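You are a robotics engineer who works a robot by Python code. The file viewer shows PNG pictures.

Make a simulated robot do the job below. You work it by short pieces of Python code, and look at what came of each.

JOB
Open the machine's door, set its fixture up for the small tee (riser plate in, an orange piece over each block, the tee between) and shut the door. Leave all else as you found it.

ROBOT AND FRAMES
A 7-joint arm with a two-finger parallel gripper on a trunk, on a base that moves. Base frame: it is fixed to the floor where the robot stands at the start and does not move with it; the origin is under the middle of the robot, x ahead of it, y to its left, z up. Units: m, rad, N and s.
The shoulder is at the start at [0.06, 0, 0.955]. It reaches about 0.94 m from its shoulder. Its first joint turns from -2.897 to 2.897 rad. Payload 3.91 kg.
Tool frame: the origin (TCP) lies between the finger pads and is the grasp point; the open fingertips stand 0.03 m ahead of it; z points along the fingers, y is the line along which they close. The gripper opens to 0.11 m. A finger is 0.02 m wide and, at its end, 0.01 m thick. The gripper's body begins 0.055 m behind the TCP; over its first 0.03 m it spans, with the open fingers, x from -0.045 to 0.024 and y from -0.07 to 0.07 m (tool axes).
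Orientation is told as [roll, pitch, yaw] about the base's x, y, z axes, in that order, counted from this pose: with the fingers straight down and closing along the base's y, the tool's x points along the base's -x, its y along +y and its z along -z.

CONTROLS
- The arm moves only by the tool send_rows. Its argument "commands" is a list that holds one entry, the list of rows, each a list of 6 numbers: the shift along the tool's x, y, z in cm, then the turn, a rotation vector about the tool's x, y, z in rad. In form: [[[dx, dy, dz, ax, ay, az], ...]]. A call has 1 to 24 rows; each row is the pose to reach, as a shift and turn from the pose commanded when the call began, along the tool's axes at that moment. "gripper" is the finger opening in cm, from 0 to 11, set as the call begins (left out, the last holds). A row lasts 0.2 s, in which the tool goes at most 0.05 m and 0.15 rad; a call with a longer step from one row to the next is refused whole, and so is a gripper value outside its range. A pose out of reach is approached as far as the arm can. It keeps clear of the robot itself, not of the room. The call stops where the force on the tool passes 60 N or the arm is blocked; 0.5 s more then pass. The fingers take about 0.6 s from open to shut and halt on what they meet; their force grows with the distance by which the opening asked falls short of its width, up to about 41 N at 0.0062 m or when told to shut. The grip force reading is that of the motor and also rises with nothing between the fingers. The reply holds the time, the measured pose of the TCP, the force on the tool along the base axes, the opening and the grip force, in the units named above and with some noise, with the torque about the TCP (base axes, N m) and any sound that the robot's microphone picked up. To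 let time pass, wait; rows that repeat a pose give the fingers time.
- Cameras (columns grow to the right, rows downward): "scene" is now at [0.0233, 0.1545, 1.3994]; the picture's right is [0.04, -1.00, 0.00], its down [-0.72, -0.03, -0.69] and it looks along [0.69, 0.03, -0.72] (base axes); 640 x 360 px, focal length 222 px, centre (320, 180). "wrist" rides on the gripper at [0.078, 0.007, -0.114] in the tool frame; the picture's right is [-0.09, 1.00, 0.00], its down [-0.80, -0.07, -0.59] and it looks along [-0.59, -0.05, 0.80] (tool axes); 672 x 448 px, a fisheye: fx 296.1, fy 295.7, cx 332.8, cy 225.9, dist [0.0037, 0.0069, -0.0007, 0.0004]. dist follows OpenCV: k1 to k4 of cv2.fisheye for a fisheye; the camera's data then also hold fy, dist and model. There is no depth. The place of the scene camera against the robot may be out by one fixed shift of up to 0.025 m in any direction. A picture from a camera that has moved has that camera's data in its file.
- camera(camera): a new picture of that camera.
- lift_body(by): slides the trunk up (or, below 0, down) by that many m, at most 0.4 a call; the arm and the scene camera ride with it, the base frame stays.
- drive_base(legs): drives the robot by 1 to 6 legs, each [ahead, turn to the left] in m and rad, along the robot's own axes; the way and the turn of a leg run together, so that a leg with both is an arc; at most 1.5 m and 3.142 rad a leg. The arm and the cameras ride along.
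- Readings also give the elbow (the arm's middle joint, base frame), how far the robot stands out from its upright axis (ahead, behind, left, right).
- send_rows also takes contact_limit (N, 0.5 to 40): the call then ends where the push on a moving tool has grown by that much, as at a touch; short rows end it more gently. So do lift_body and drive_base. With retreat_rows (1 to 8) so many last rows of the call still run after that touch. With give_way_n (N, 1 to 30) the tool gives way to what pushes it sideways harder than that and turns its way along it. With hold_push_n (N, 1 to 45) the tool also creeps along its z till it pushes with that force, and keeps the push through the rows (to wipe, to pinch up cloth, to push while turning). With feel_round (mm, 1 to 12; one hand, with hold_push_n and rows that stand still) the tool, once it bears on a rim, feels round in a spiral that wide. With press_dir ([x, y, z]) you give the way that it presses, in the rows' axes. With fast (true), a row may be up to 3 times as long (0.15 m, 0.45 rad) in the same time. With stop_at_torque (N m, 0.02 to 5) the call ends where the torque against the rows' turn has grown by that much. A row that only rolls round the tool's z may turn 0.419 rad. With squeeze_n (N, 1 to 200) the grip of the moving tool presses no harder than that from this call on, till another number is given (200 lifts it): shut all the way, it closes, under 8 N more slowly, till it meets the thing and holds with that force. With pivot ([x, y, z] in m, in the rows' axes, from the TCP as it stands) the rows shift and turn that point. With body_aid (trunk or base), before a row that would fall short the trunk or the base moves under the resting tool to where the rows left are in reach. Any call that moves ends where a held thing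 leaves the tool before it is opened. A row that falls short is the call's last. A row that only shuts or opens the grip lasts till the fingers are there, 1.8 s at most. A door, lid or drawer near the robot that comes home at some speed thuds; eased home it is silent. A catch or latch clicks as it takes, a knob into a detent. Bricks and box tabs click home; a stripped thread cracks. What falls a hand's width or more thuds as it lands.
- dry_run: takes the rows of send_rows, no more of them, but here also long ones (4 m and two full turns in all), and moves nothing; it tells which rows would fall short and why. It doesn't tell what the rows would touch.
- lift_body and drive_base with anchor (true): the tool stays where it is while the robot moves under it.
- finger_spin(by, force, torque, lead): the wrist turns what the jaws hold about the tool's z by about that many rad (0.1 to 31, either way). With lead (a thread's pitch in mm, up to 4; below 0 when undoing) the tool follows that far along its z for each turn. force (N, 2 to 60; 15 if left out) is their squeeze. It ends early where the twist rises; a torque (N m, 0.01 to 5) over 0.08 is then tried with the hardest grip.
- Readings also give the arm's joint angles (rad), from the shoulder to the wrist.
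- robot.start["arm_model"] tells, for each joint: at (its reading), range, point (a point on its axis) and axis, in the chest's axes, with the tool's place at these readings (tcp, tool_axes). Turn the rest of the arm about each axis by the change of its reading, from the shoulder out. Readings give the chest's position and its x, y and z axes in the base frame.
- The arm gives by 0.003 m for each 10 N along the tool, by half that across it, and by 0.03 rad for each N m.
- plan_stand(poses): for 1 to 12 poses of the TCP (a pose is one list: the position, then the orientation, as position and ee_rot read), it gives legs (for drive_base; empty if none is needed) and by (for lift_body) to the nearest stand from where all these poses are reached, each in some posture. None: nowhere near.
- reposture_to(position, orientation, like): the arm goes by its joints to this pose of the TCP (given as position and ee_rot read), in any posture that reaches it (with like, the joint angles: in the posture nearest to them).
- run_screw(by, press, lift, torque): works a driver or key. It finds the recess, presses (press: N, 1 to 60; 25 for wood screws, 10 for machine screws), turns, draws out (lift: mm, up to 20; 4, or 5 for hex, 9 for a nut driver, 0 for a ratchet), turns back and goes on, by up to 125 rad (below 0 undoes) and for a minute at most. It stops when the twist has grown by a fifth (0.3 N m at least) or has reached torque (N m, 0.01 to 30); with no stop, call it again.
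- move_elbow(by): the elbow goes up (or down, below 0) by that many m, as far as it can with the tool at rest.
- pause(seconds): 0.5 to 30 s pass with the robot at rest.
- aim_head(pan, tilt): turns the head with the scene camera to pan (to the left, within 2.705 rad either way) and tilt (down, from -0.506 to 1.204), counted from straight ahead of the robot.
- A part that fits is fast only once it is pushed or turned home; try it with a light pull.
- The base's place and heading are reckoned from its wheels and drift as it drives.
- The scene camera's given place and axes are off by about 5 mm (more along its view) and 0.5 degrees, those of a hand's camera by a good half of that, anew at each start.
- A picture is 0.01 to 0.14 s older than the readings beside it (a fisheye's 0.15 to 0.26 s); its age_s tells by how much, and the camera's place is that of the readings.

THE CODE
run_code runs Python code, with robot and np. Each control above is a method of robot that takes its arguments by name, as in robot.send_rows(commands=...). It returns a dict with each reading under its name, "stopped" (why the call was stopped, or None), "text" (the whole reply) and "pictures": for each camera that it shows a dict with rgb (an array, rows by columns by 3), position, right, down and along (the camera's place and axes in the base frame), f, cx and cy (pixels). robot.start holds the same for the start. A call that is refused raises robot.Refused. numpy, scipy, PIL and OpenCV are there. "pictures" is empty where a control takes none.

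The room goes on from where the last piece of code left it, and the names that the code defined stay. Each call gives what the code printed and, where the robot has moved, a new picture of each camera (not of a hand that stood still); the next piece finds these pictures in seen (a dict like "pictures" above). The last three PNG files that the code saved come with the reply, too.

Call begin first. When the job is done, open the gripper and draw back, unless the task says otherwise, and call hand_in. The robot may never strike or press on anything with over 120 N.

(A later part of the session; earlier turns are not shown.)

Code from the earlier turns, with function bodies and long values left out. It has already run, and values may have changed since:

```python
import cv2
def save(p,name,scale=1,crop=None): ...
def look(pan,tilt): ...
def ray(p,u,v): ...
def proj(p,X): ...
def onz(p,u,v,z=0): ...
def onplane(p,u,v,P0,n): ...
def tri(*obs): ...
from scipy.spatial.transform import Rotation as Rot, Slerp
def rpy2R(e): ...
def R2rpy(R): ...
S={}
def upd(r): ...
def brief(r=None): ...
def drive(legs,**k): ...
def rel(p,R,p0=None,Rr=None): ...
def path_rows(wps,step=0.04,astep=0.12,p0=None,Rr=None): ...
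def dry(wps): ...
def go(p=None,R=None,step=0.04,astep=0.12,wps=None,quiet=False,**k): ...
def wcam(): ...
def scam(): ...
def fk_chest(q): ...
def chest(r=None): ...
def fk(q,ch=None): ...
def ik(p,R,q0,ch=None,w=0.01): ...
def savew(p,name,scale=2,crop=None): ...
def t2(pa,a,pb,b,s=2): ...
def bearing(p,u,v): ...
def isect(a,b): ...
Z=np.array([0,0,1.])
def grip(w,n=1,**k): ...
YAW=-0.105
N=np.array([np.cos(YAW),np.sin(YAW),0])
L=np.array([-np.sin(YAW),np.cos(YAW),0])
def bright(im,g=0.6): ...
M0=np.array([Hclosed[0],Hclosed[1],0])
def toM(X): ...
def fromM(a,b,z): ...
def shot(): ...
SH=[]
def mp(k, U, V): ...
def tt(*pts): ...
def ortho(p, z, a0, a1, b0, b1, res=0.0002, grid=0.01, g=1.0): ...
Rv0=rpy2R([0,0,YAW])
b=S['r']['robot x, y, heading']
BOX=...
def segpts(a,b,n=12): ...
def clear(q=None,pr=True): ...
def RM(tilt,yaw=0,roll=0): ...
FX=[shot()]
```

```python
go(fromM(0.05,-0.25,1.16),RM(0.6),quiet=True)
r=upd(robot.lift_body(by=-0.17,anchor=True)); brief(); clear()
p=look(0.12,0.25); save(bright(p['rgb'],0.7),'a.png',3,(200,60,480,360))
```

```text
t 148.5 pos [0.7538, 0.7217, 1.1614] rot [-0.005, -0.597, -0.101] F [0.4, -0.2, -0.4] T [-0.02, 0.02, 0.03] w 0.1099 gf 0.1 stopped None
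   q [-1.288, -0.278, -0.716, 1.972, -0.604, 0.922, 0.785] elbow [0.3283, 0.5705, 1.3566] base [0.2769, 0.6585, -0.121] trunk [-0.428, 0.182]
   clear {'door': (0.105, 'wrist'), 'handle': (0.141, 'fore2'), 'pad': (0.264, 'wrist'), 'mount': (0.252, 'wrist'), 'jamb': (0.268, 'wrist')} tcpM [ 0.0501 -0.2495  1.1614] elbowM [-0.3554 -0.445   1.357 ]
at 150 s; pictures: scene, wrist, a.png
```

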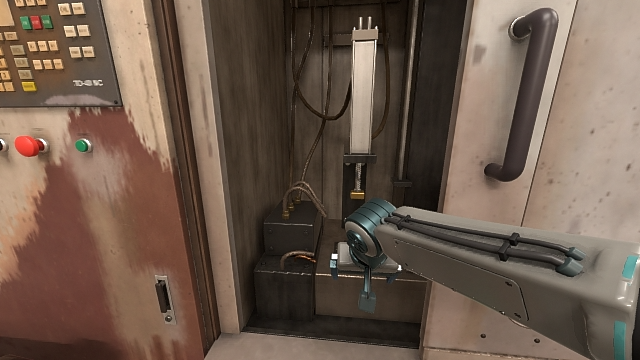

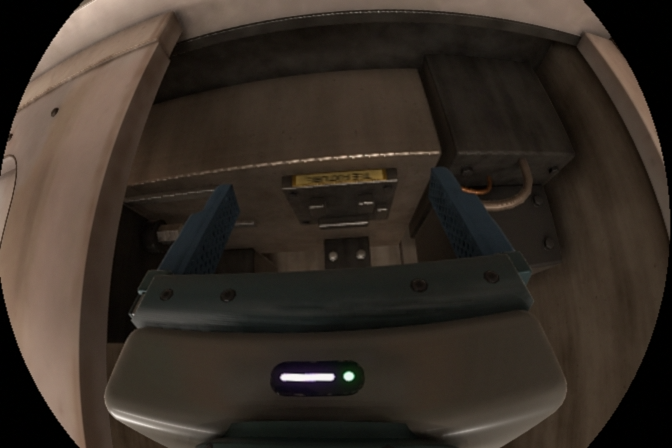

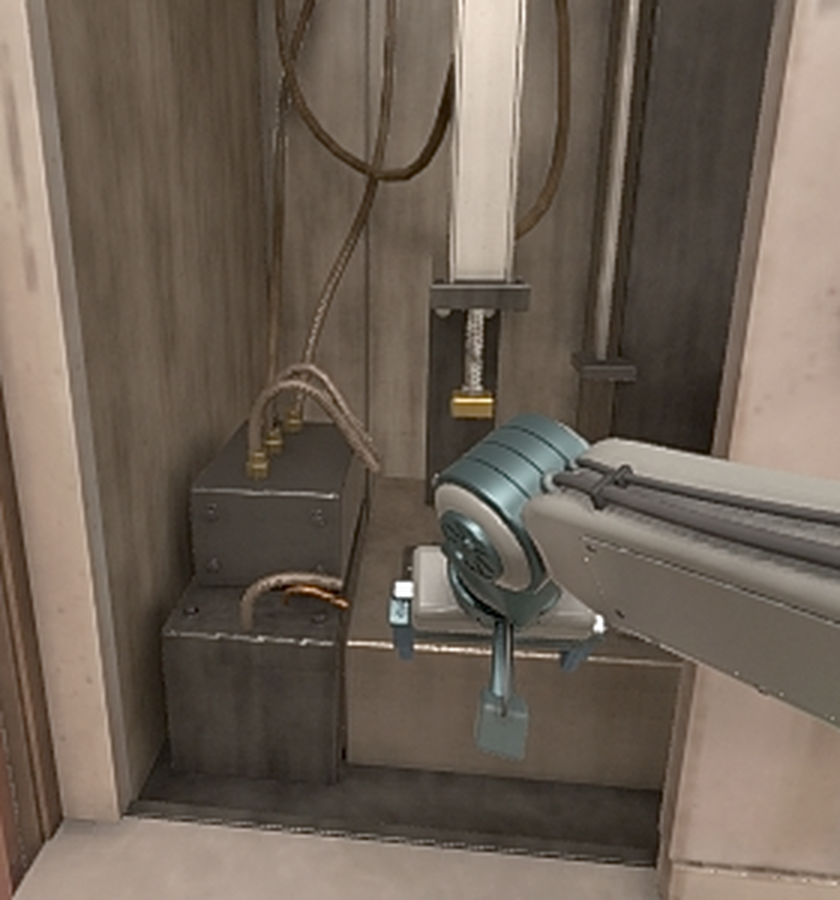

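```python
def shot(n=1):
    rs=[upd(robot.pause(seconds=0.5))]
    ps=[wcam() for i in range(n)]
    p=dict(ps[0]); 
    p['rgb']=np.clip(np.mean([x['rgb'].astype(np.float32) for x in ps],0)+0.5,0,255).astype(np.uint8)
    p['f32']=np.mean([x['rgb'].astype(np.float32) for x in ps],0)
    for k in('position','right','down','along'): p[k]=np.mean([x[k] for x in ps],0)
    p['spread']=np.std([x['position'] for x in ps],0)
    p['tcp']=S['p'].copy(); p['R']=S['R'].copy(); p['q']=S['r']['joint angles']; return p
go(fromM(0.2,-0.25,1.13),RM(0.5),quiet=True); clear()
go(fromM(0.28,-0.25,1.11),RM(0.45),contact_limit=6); clear()
FX.append(shot(5)); print(FX[-1]['spread'])
save(bright(FX[-1]['rgb'],0.55)[60:280,180:500][::-1,::-1],'a.png',4)
```

```text
clear {'door': (0.094, 'fore2'), 'handle': (0.151, 'fore2'), 'pad': (0.113, 'wrist'), 'mount': (0.126, 'wrist'), 'jamb': (0.261, 'fore2')} tcpM [ 0.1991 -0.2496  1.1291] elbowM [-0.2487 -0.2619  1.3354]
t 154.7 pos [0.9829, 0.6961, 1.1126] rot [-0.003, -0.45, -0.102] F [-1.2, 0.4, -0.4] T [-0.03, 0.0, 0.03] w 0.1099 gf 0.1 stopped None
   q [-0.689, 0.581, -0.801, 1.229, 0.44, 1.042, -0.086] elbow [0.547, 0.755, 1.2863] base [0.2769, 0.6585, -0.121] trunk [-0.428, 0.182]
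   >> joints allow a turn about the tool's z of: [3.316, -3.316]
   clear {'door': (0.099, 'fore2'), 'handle': (0.159, 'fore'), 'pad': (0.041, 'wrist'), 'mount': (0.049, 'fore2'), 'jamb': (0.244, 'fore')} tcpM [ 0.2806 -0.251   1.1126] elbowM [-0.1592 -0.2416  1.2869]
[0. 0. 0.]
at 155 s; pictures: scene, wrist, a.png
```

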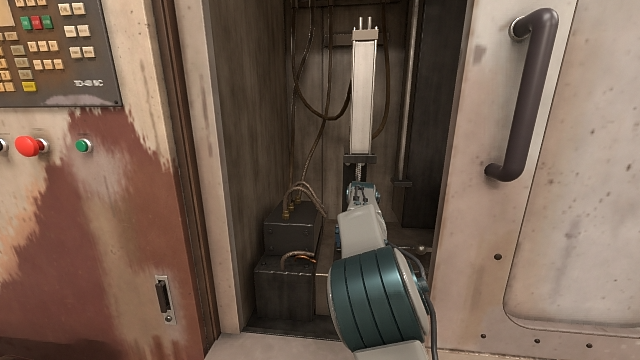

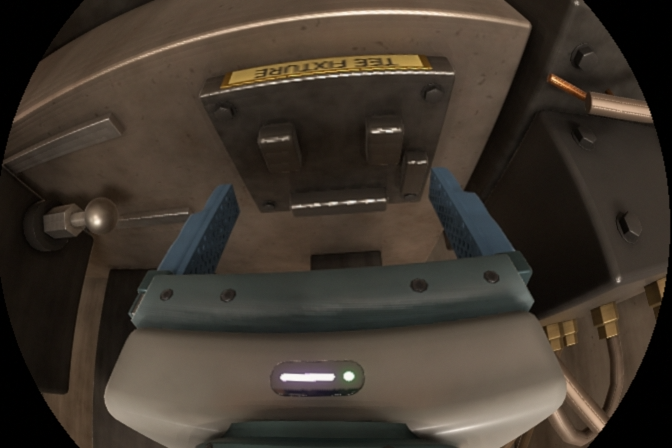

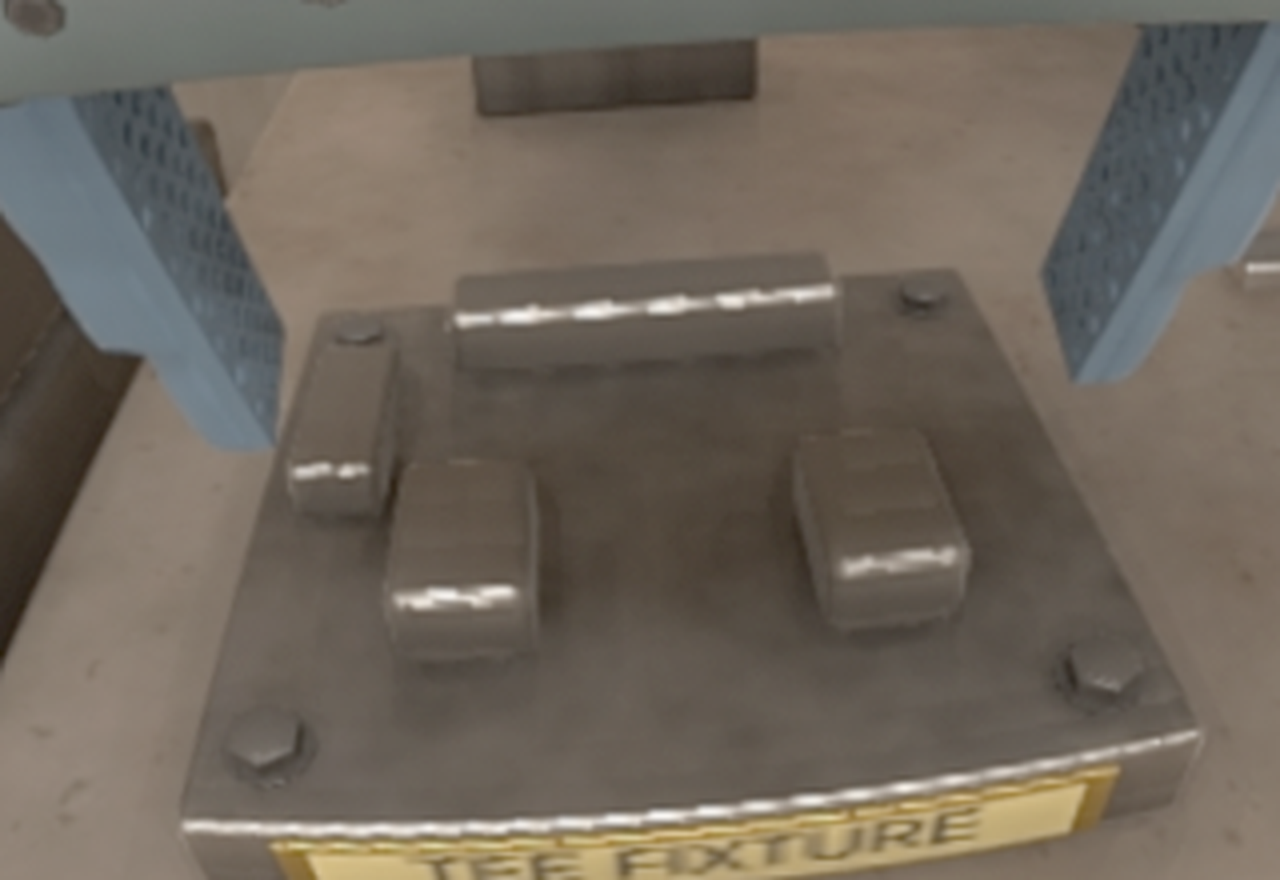

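```python
go(fromM(0.27,-0.27,1.115),RM(0.45,-0.5),quiet=True); clear(); FX.append(shot(4))
go(fromM(0.26,-0.24,1.115),RM(0.45,0.35),quiet=True); clear(); FX.append(shot(4))
go(fromM(0.23,-0.25,1.17),RM(0.2,0),quiet=True); clear(); FX.append(shot(4))
ims=[bright(f['rgb'],0.55)[20:280,150:520][::-1,::-1] for f in FX[1:5]]
save(np.vstack([np.hstack(ims[:2]),np.hstack(ims[2:])]),'a.png',2)
```

```text
clear {'door': (0.126, 'fore2'), 'handle': (0.194, 'fore'), 'pad': (0.044, 'wrist'), 'mount': (0.048, 'fore2'), 'jamb': (0.212, 'fore')} tcpM [ 0.2702 -0.2717  1.1157] elbowM [-0.1577 -0.2079  1.2699]
   clear {'door': (0.08, 'fore2'), 'handle': (0.136, 'fore'), 'pad': (0.057, 'wrist'), 'mount': (0.065, 'fore2'), 'jamb': (0.265, 'wrist')} tcpM [ 0.2597 -0.2374  1.1122] elbowM [-0.1764 -0.2642  1.3038]
   clear {'door': (0.097, 'fore2'), 'handle': (0.144, 'fore'), 'pad': (0.054, 'wrist'), 'mount': (0.039, 'wrist'), 'jamb': (0.253, 'fore')} tcpM [ 0.2315 -0.2506  1.1705] elbowM [-0.151  -0.2551  1.2852]
at 162 s; pictures: scene, wrist, a.png
```

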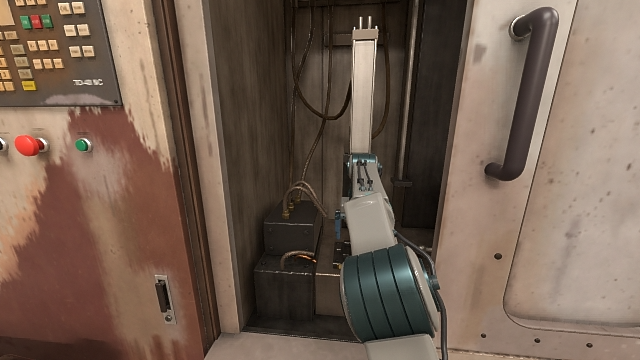

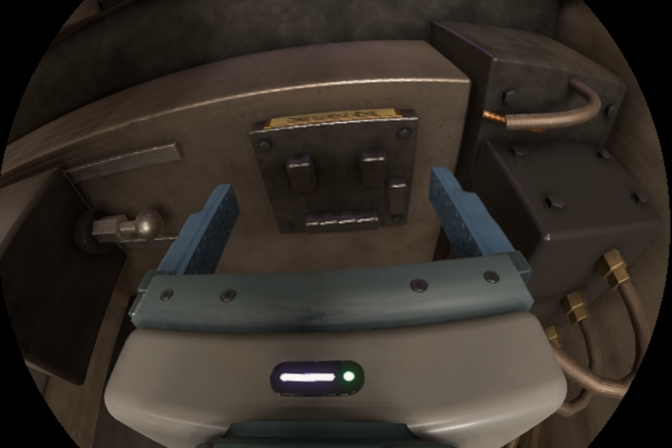

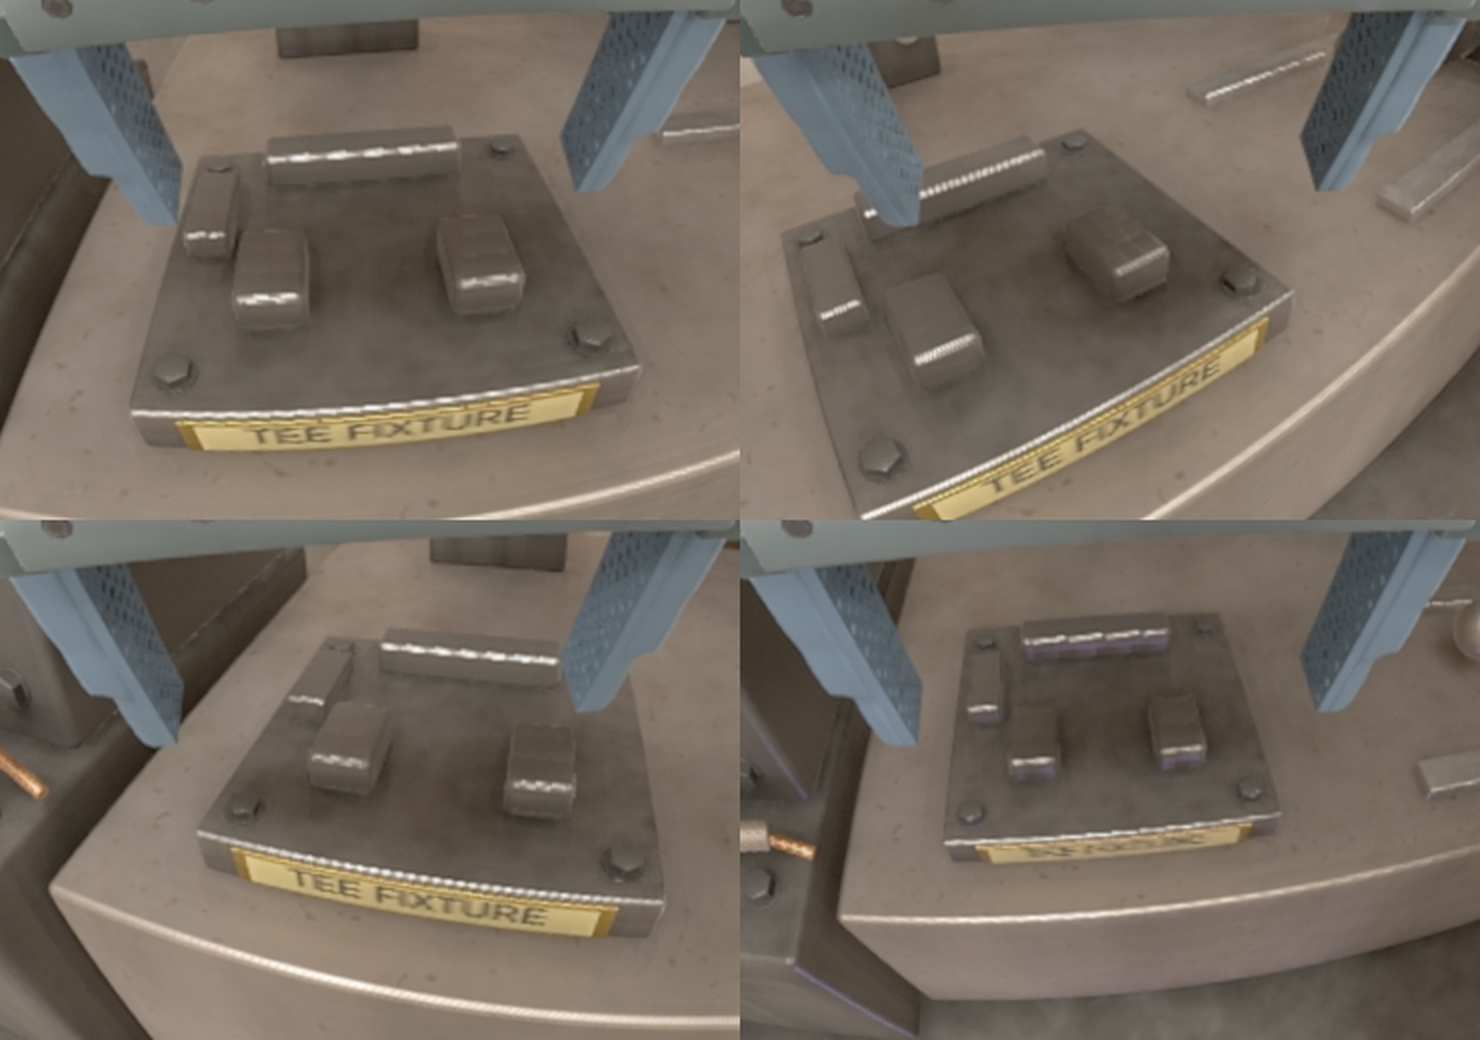

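```python
def fp(U,V):
    U/=2;V/=2
    col=int(U>=370);row=int(V>=260)
    return (FX[1+2*row+col],519.5-(U-370*col),279.5-(V-260*row))
def tf(*pts):
    X,e=tri(*[fp(*q) for q in pts]); return toM(X),e
FP=dict(boltFL=[(173,370),(881,455),(242,805),(971,811)],boltFR=[(591,333),(1241,277),(625,858),(1252,789)],
boltBL=[(219,165),(808,236),(341,647),(985,641)],boltBR=[(502,148),(1074,141),(1205,626)],
cFL=[(131,411),(198,831),(944,843)],cFR=[(640,367),(1294,292),(665,903),(1279,814)],cBL=[(203,157),(782,232),(330,636),(967,630)],cBR=[(518,134),(1082,129),(1219,613)],
hlL=[(267,298),(946,353),(338,762),(1033,762)],hlR=[(491,280),(1141,262),(540,785),(1182,749)],hlE=[(204,236),(839,311),(306,699),(984,709)],hlB=[(362,153),(470,655),(1095,636)])
for n,v in FP.items(): print(n,*tf(*v))
```

```text
boltFL [ 0.2653 -0.1903  1.0461] [0.0007, 0.0007, 0.0003, 0.0012]
boltFR [ 0.2676 -0.3126  1.0435] [0.001, 0.0005, 0.001, 0.0021]
boltBL [ 0.375  -0.1893  1.0443] [0.0008, 0.0008, 0.0, 0.0016]
boltBR [ 0.3794 -0.3139  1.0408] [0.0013, 0.0015, 0.0016]
cFL [ 0.2508 -0.1801  1.0449] [0.0005, 0.0004, 0.0001]
cFR [ 0.2542 -0.3244  1.0396] [0.0007, 0.0002, 0.0003, 0.0003]
cBL [ 0.3907 -0.1777  1.0399] [0.0006, 0.0007, 0.0008, 0.0006]
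cBR [ 0.3927 -0.3255  1.0382] [0.001, 0.0006, 0.0015]
hlL [ 0.2829 -0.2184  1.0558] [0.0007, 0.0007, 0.0003, 0.0014]
hlR [ 0.2837 -0.2835  1.0558] [0.0005, 0.0003, 0.0007, 0.0012]
hlE [ 0.3173 -0.194   1.0532] [0.0011, 0.001, 0.0008, 0.0018]
hlB [ 0.3628 -0.2509  1.0536] [0.0011, 0.0003, 0.0009]
at 162 s; pictures: none, as the robot has not moved
```

```python
save(ortho(FX[1],1.056,0.24,0.40,-0.335,-0.17,res=0.00016,g=0.55),'a.png')
save(ortho(FX[4],1.056,0.24,0.40,-0.335,-0.17,res=0.00016,g=0.55),'b.png')
```

```text
at 162 s; pictures: a.png, b.png
```

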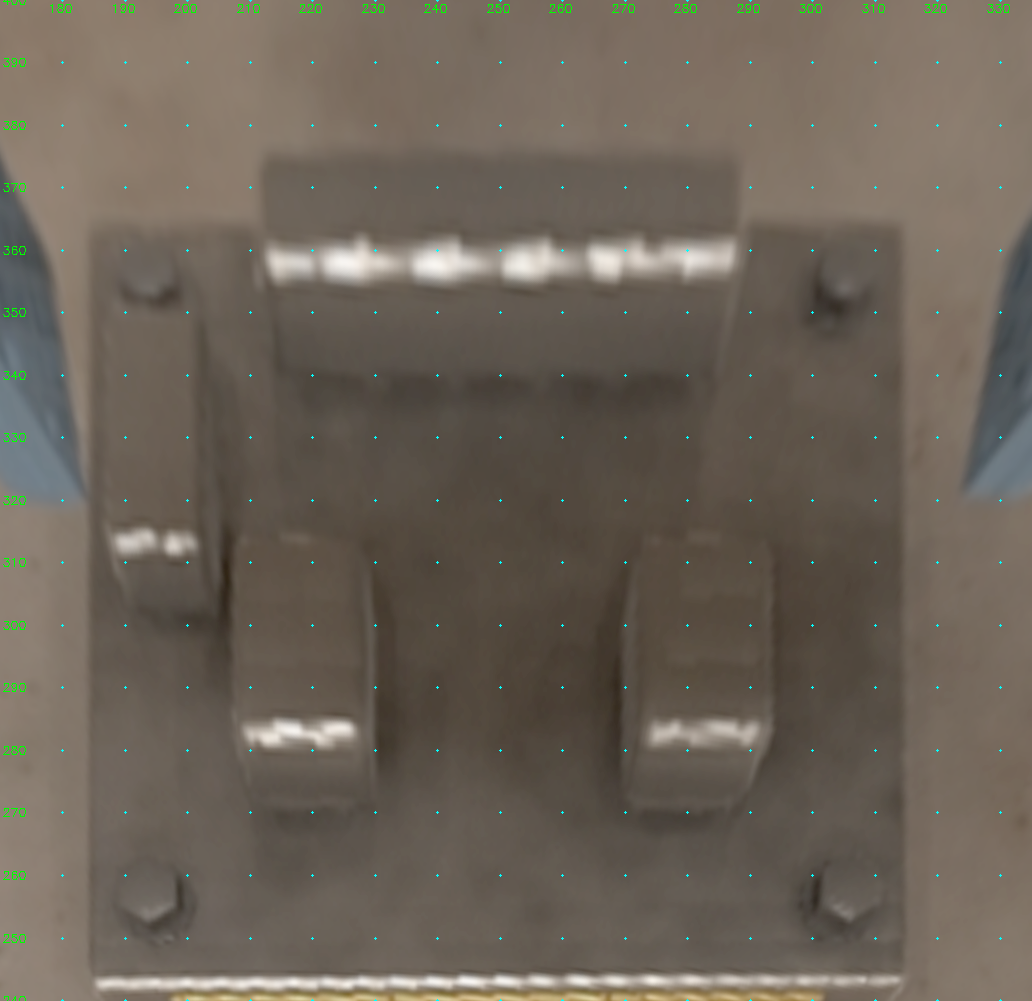

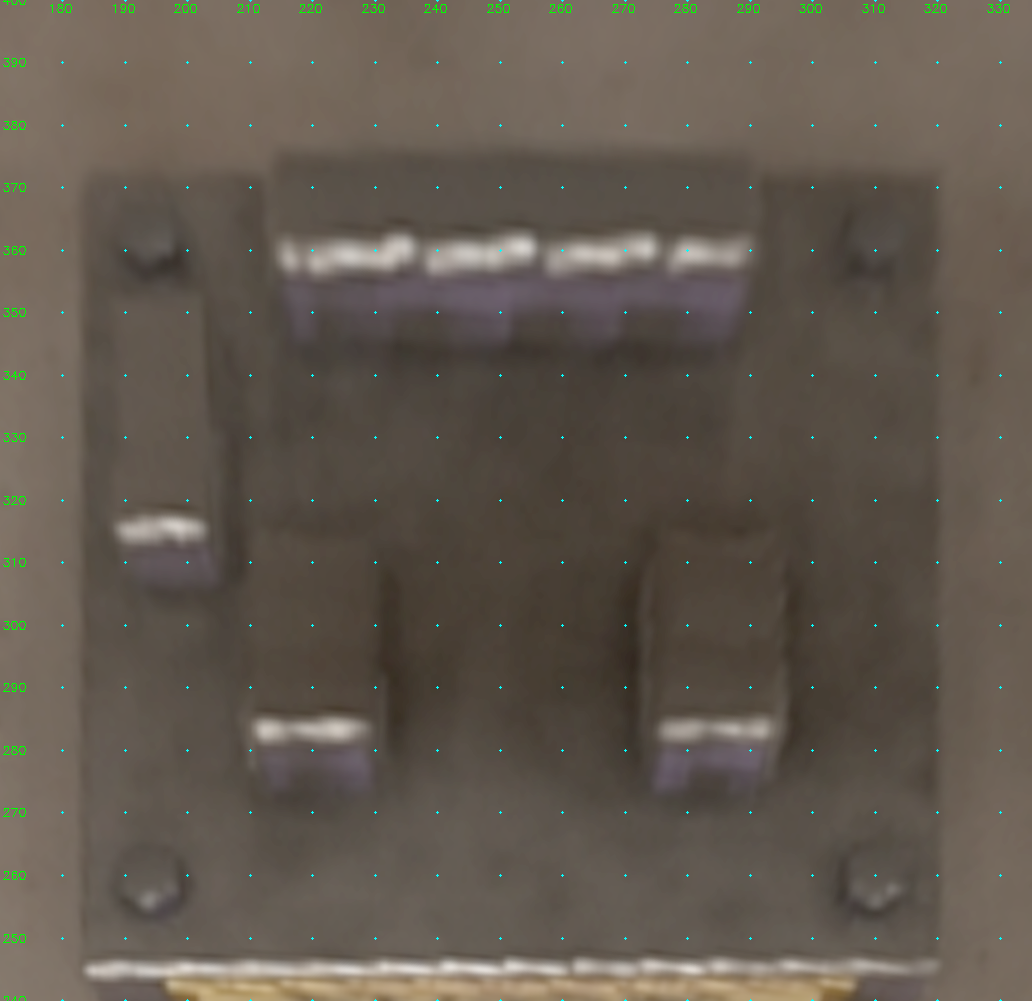

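```python
def camR(p): 
    M=np.c_[p['right'],p['down'],p['along']]; u,s,v=np.linalg.svd(M); return u@v
for f in SH+FX:
    print(f['R'].T@(f['position']-f['tcp']), Rot.from_matrix(f['R'].T@camR(f)).as_rotvec())
for i in range(4):
    r=robot.pause(seconds=0.5); c=wcam(); print(r['position'],r['ee_rot'],c['position'],c['along'],r['joint angles'],r['chest position'])
```

```text
[ 0.0762  0.0062 -0.112 ] [-0.4814 -0.5269  1.5945]
[ 0.0772  0.008  -0.1124] [-0.4829 -0.531   1.5969]
[ 0.0771  0.0083 -0.1123] [-0.4835 -0.5257  1.5978]
[ 0.0758  0.0072 -0.1146] [-0.4797 -0.5274  1.5972]
[ 0.0781  0.0076 -0.1108] [-0.4821 -0.5261  1.5959]
[ 0.0771  0.007  -0.1112] [-0.4823 -0.5258  1.5976]
[ 0.0775  0.0106 -0.1112] [-0.4806 -0.528   1.5988]
[ 0.0766  0.0057 -0.1141] [-0.4827 -0.5275  1.5986]
[ 0.0763  0.0058 -0.1126] [-0.4783 -0.5282  1.5973]
[0.934, 0.7017, 1.1705] [0.001, -0.202, -0.104] [0.8378 0.7175 1.2655] [ 0.731  -0.1313 -0.6697] [-0.613, 0.581, -0.777, 0.979, 0.407, 1.511, -0.031] [0.2772, 0.6585, 0.9853]
[0.934, 0.7017, 1.1705] [0.001, -0.202, -0.104] [0.8378 0.7175 1.2655] [ 0.731  -0.1313 -0.6696] [-0.613, 0.581, -0.777, 0.979, 0.405, 1.511, -0.031] [0.2772, 0.6585, 0.9853]
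[0.934, 0.7017, 1.1705] [0.001, -0.202, -0.104] [0.8378 0.7175 1.2655] [ 0.731  -0.1313 -0.6697] [-0.613, 0.581, -0.777, 0.979, 0.407, 1.511, -0.031] [0.2772, 0.6585, 0.9853]
[0.934, 0.7017, 1.1705] [0.001, -0.202, -0.104] [0.8378 0.7175 1.2655] [ 0.731  -0.1313 -0.6696] [-0.613, 0.581, -0.777, 0.979, 0.407, 1.511, -0.031] [0.2772, 0.6585, 0.9853]
at 164 s; pictures: scene, wrist
```

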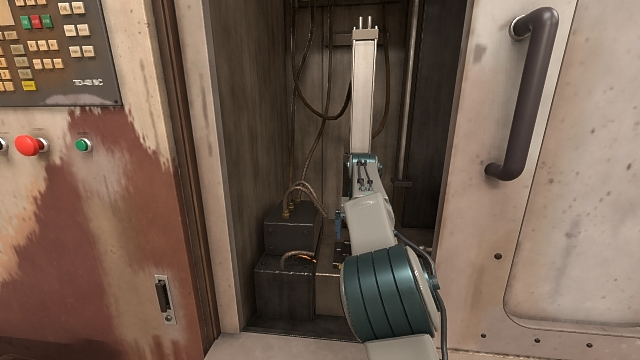

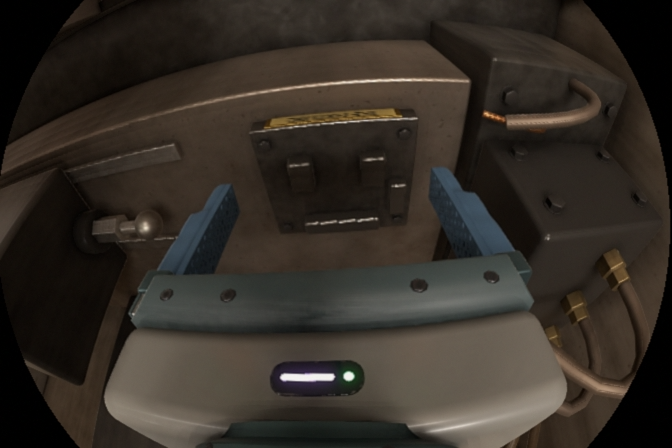

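```python
Rt=S['R'].copy(); c0=wcam(); p0=S['p'].copy(); f0=fk(S['r']['joint angles'])[0]
for i in range(6):
    r=upd(robot.send_rows(commands=[[[0.5,0,0,0,0,0],[0.5,0,0,0,0,0]]])); c=wcam()
    print(Rt.T@(S['p']-p0)*1000, Rt.T@(c['position']-c0['position'])*1000, Rt.T@(fk(r['joint angles'])[0]-f0)*1000, Rot.from_matrix(camR(c0).T@camR(c)).as_rotvec()*1000)
```

```text
[ 3.7803 -0.205  -0.9785] [ 4.2644  0.6586 -0.5664] [ 4.2533 -0.7928  0.4874] [-0.6483  2.3514  0.6385]
[ 9.1118  0.0609 -0.6411] [10.2297 -0.9588 -0.6669] [ 9.5259 -0.2717 -0.2174] [-1.4579  3.8977  0.0983]
[13.9786 -2.0592 -1.3336] [14.3131  0.427  -0.9914] [14.7615 -0.8197 -0.8614] [-1.4458  1.0679 -0.4   ]
[19.4249 -0.6893 -0.5082] [18.4089  0.3997 -1.524 ] [19.2923 -0.4838 -0.7739] [1.2958 2.532  1.1322]
[23.3396 -1.1138 -1.7186] [22.8698  1.1766 -0.1911] [24.2134  0.3856 -0.7124] [ 0.06    2.3444 -1.2744]
[28.8305 -1.6447 -0.1897] [29.3533  0.2039 -0.6012] [29.7819 -1.3424  0.1154] [-2.3094  2.098   1.2056]
at 167 s; pictures: scene, wrist
```

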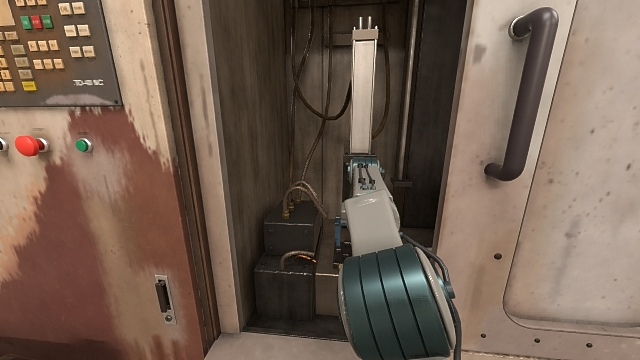

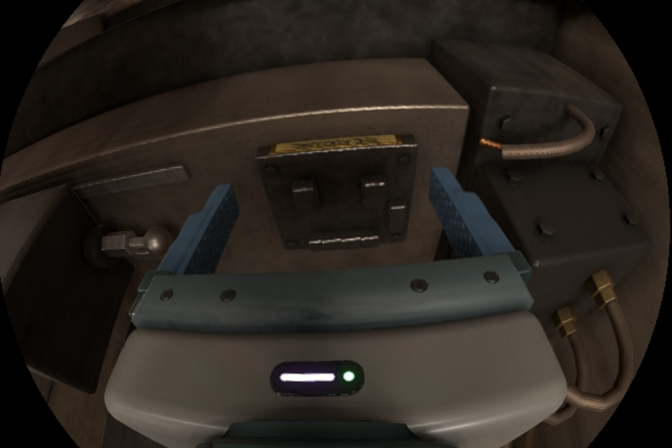

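```python
BOX['shelf']=([-0.252,-1.09,0.88],[0.0,-0.787,0.945])
go(wps=[(fromM(0.1,-0.25,1.17),RM(0.4)),(fromM(-0.1,-0.27,1.15),RM(0.3))],quiet=True); clear()
go(wps=[(fromM(-0.15,-0.55,1.12),RM(0.2)),(fromM(-0.15,-0.8,1.08),RM(0.1))]); clear()
for a,b,z,t,y in [(-0.12,-0.93,1.02,0,0),(-0.12,-0.93,1.02,0.5,0),(-0.13,-0.95,1.02,0.1,-0.9),(-0.13,-0.95,1.02,0.5,-1.5),(-0.13,-0.9,1.02,0.0,0.6)]:
    dry([(fromM(a,b,z),RM(t,y))])
```

```text
clear {'door': (0.165, 'wrist'), 'handle': (0.179, 'fore2'), 'pad': (0.396, 'wrist'), 'mount': (0.379, 'wrist'), 'jamb': (0.328, 'wrist'), 'shelf': (0.345, 'upper')} tcpM [-0.1011 -0.2722  1.1522] elbowM [-0.4096 -0.5205  1.3266]
t 173.2 pos [0.4952, 0.1968, 1.078] rot [0.002, -0.094, -0.104] F [0.8, 0.3, 0.7] T [-0.02, -0.02, 0.03] w 0.1099 gf 0.0 stopped None
   q [-1.084, -1.061, -1.274, 1.623, -0.998, 1.714, -0.302] elbow [0.1797, 0.3625, 1.1779] base [0.2769, 0.6585, -0.121] trunk [-0.428, 0.182]
   >> joints allow a turn about the tool's z of: [4.014, -2.793]
   clear {'door': (0.155, 'wrist'), 'handle': (0.312, 'fore2'), 'pad': (0.653, 'upper'), 'mount': (0.62, 'fore2'), 'jamb': (0.516, 'upper'), 'shelf': (0.158, 'wrist')} tcpM [-0.152  -0.7986  1.078 ] elbowM [-0.4827 -0.6667  1.1782]
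every row is in reach
every row is in reach
every row is in reach
every row is in reach
every row is in reach
at 173 s; pictures: scene, wrist
```

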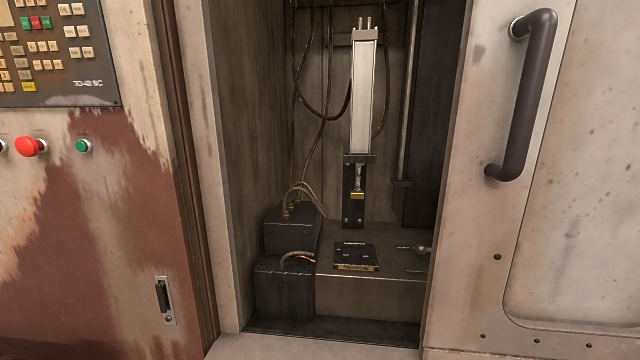

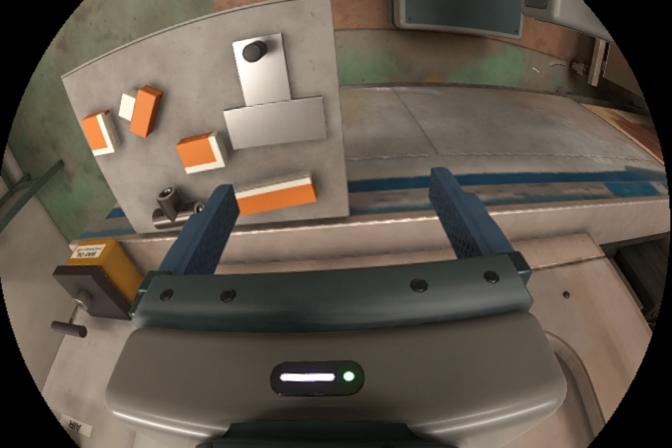

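```python
CAL=[]
poses=[(-0.10,-0.87,1.01,0,0),(-0.11,-0.96,1.01,0,0),(-0.14,-0.95,1.01,0.5,0),(-0.13,-0.88,1.01,0.7,0),(-0.11,-0.93,1.04,0.0,0.55),(-0.12,-0.97,1.02,0.1,-0.8),(-0.13,-0.97,1.02,0.0,-1.55),(-0.13,-0.93,1.01,0.55,-1.55),(-0.14,-0.93,1.01,0.5,-0.7),(-0.15,-0.88,1.0,0.1,-0.1)]
for a,b,z,t,y in poses:
    r=go(fromM(a,b,z),RM(t,y),quiet=True); c=clear(pr=False); print(r['stopped'],c['door'],c['shelf'],toM(S['p']))
    if r['stopped']: break
    CAL.append(shot(2))
ims=[f['rgb'][:280][::-1,::-1] for f in CAL]
save(np.vstack([np.hstack(ims[2*i:2*i+2]) for i in range(len(ims)//2)]),'a.png',1)
```

```text
None (0.092, 'fore2') (0.091, 'wrist') [-0.1028 -0.8673  1.0099]
None (0.099, 'fore2') (0.093, 'wrist') [-0.1086 -0.9625  1.0111]
None (0.172, 'wrist') (0.083, 'wrist') [-0.1386 -0.9481  1.011 ]
None (0.177, 'wrist') (0.073, 'wrist') [-0.1299 -0.8817  1.0089]
None (0.101, 'fore2') (0.123, 'wrist') [-0.1103 -0.9285  1.0403]
None (0.121, 'wrist') (0.101, 'wrist') [-0.1199 -0.9704  1.0196]
None (0.122, 'fore2') (0.103, 'wrist') [-0.1308 -0.9683  1.0216]
None (0.122, 'fore2') (0.079, 'wrist') [-0.1296 -0.9303  1.008 ]
None (0.165, 'wrist') (0.083, 'wrist') [-0.1395 -0.9312  1.0094]
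None (0.154, 'wrist') (0.083, 'wrist') [-0.1513 -0.8793  1.0012]
at 195 s; pictures: scene, wrist, a.png
```

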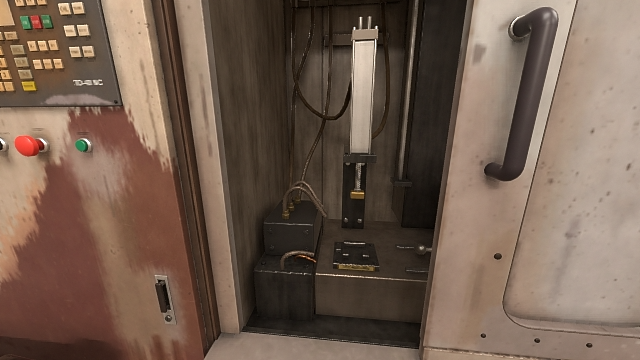

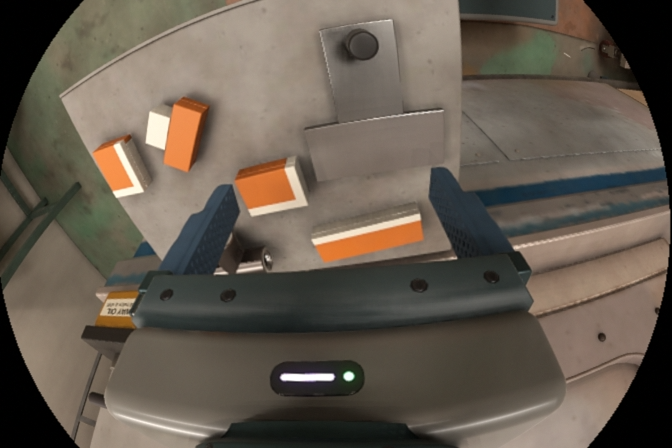

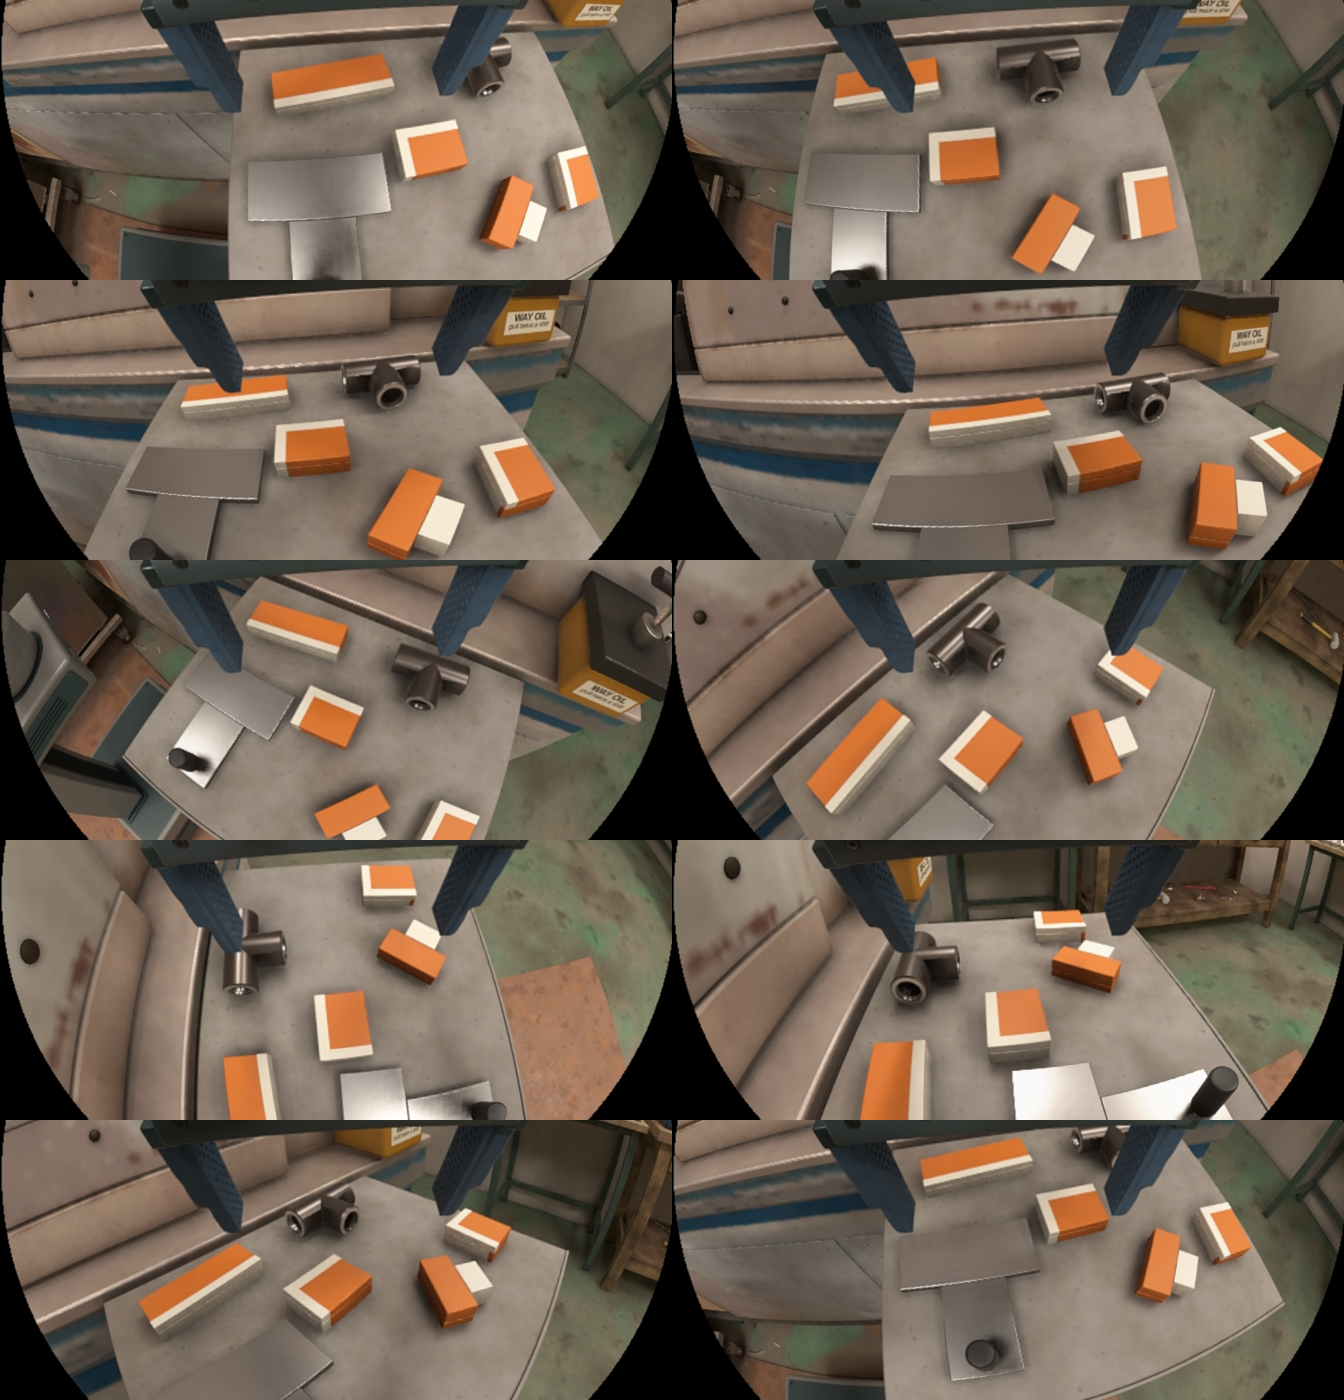

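```python
from scipy.ndimage import map_coordinates, gaussian_filter
allv=SH+FX+CAL
HEp0=np.mean([f['R'].T@(f['position']-f['tcp']) for f in allv],0)
HER0=Rot.from_matrix([f['R'].T@camR(f) for f in allv]).mean().as_matrix()
print(HEp0)
MR=np.c_[N,L,Z]   # machine->world
def toolM(f):
    Rc=camR(f)@HER0.T
    R=Rot.from_matrix([Rc,Rc,f['R']]).mean().as_matrix()
    p=0.5*(f['tcp']+f['position']-R@HEp0)
    return MR.T@(p-M0),MR.T@R
KK=dict(f=296.1,fy=295.7,cx=332.8,cy=225.9,k=np.array([0.0037,0.0069,-0.0007,0.0004]))
def pj(cp,cR,X,KK=KK):
    c=(np.atleast_2d(X)-cp)@cR
    r=np.maximum(np.hypot(c[:,0],c[:,1]),1e-12); th=np.arctan2(r,c[:,2]); k=KK['k']
    td=th*(1+k[0]*th**2+k[1]*th**4+k[2]*th**6+k[3]*th**8)
    return np.stack([KK['cx']+KK['f']*td*c[:,0]/r,KK['cy']+KK['fy']*td*c[:,1]/r],1)
def rv(v): return Rot.from_rotvec(v).as_matrix()
def camof(tp,tR,he,d=np.zeros(6)):
    R=rv(d[3:])@tR; p=tp+d[:3]
    return p+R@(HEp0+he[:3]), R@rv(he[3:])@HER0
MASK=np.zeros((448,672),np.uint8); cv2.circle(MASK,(333,226),322,1,-1)
cv2.fillPoly(MASK,[np.array([(120,448),(125,270),(155,262),(185,212),(212,180),(238,178),(246,214),(222,268),(450,254),(424,200),(425,162),(452,162),(482,190),(520,245),(545,255),(580,448)])],0)
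MASK[:4]=0
def Rz(t): return np.array([[np.cos(t),-np.sin(t),0],[np.sin(t),np.cos(t),0],[0,0,1]])
def rect(x0,x1,y0,y1,z=0): 
    c=[(x0,y0,z),(x1,y0,z),(x1,y1,z),(x0,y1,z)]; return [(c[i],c[(i+1)%4]) for i in range(4)]
# local frames: x ~ +a, y ~ +b in the fixture's orientation; origin = centre of orange top
def capedges(kind,d):
    if kind=='long':
        w,l,s=d['lw'],d['ll'],d['s']; E=rect(-w/2,w/2,-l/2,l/2)+[((-w/2-s,-l/2,0),(-w/2-s,l/2,0))]
    if kind in('R','L'):
        w,l,s=d['cw'],d['cl'],d['s']; g=1 if kind=='R' else -1
        E=rect(-l/2,l/2,-w/2,w/2)+[((l/2+s,-g*w/2,0),(l/2+s,g*(w/2+s),0)),((-l/2,g*(w/2+s),0),(l/2+s,g*(w/2+s),0))]
    if kind=='end':
        w,l,nw,nl=d['ew'],d['el'],d['nw'],d['nl']
        E=rect(-l/2,l/2,-w/2,w/2)+[((-nw/2,-w/2,0),(-nw/2,-w/2-nl,0)),((nw/2,-w/2,0),(nw/2,-w/2-nl,0)),((-nw/2,-w/2-nl,0),(nw/2,-w/2-nl,0))]
    return np.array(E,float)
DIM=dict(lw=0.0235,ll=0.0885,s=0.0075,cw=0.027,cl=0.0395,ew=0.0205,el=0.0485,nw=0.0255,nl=0.016)
PP=dict(long=[-0.0583,-0.8665,0.122],L=[-0.1267,-0.9345,np.pi/2+0.035],R=[-0.1765,-1.0545,-0.05],end=[-0.180,-0.9803,-0.655]); ZT=0.933
def world_edges(PP,DIM,ZT):
    return np.concatenate([capedges(k,DIM)@Rz(v[2]).T+np.array([v[0],v[1],ZT]) for k,v in PP.items()])
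def overlay(f,cp,cR,E,scale=4,crop=None,g=1.0,col=(0,255,255),flip=True):
    im=f['rgb'] if g==1 else bright(f['rgb'],g)
    x0,y0,x1,y1=crop or (0,0,672,448)
    im=cv2.resize(im[y0:y1,x0:x1],None,fx=scale,fy=scale,interpolation=cv2.INTER_CUBIC)
    for e in E:
        uv=pj(cp,cR,e[0]+np.linspace(0,1,12)[:,None]*(e[1]-e[0]))
        uv=((uv-[x0,y0]+0.5)*scale-0.5)*16
        cv2.polylines(im,[np.round(uv).astype(np.int32)],False,col,1,cv2.LINE_AA,4)
    return im[::-1,::-1] if flip else im
E=world_edges(PP,DIM,ZT)
ims=[overlay(CAL[i],*camof(*toolM(CAL[i]),np.zeros(6)),E,2,(0,0,672,280)) for i in (1,3,6)]
save(np.vstack(ims),'a.png')
```

```text
[ 0.077   0.0075 -0.1123]
at 195 s; pictures: a.png
```

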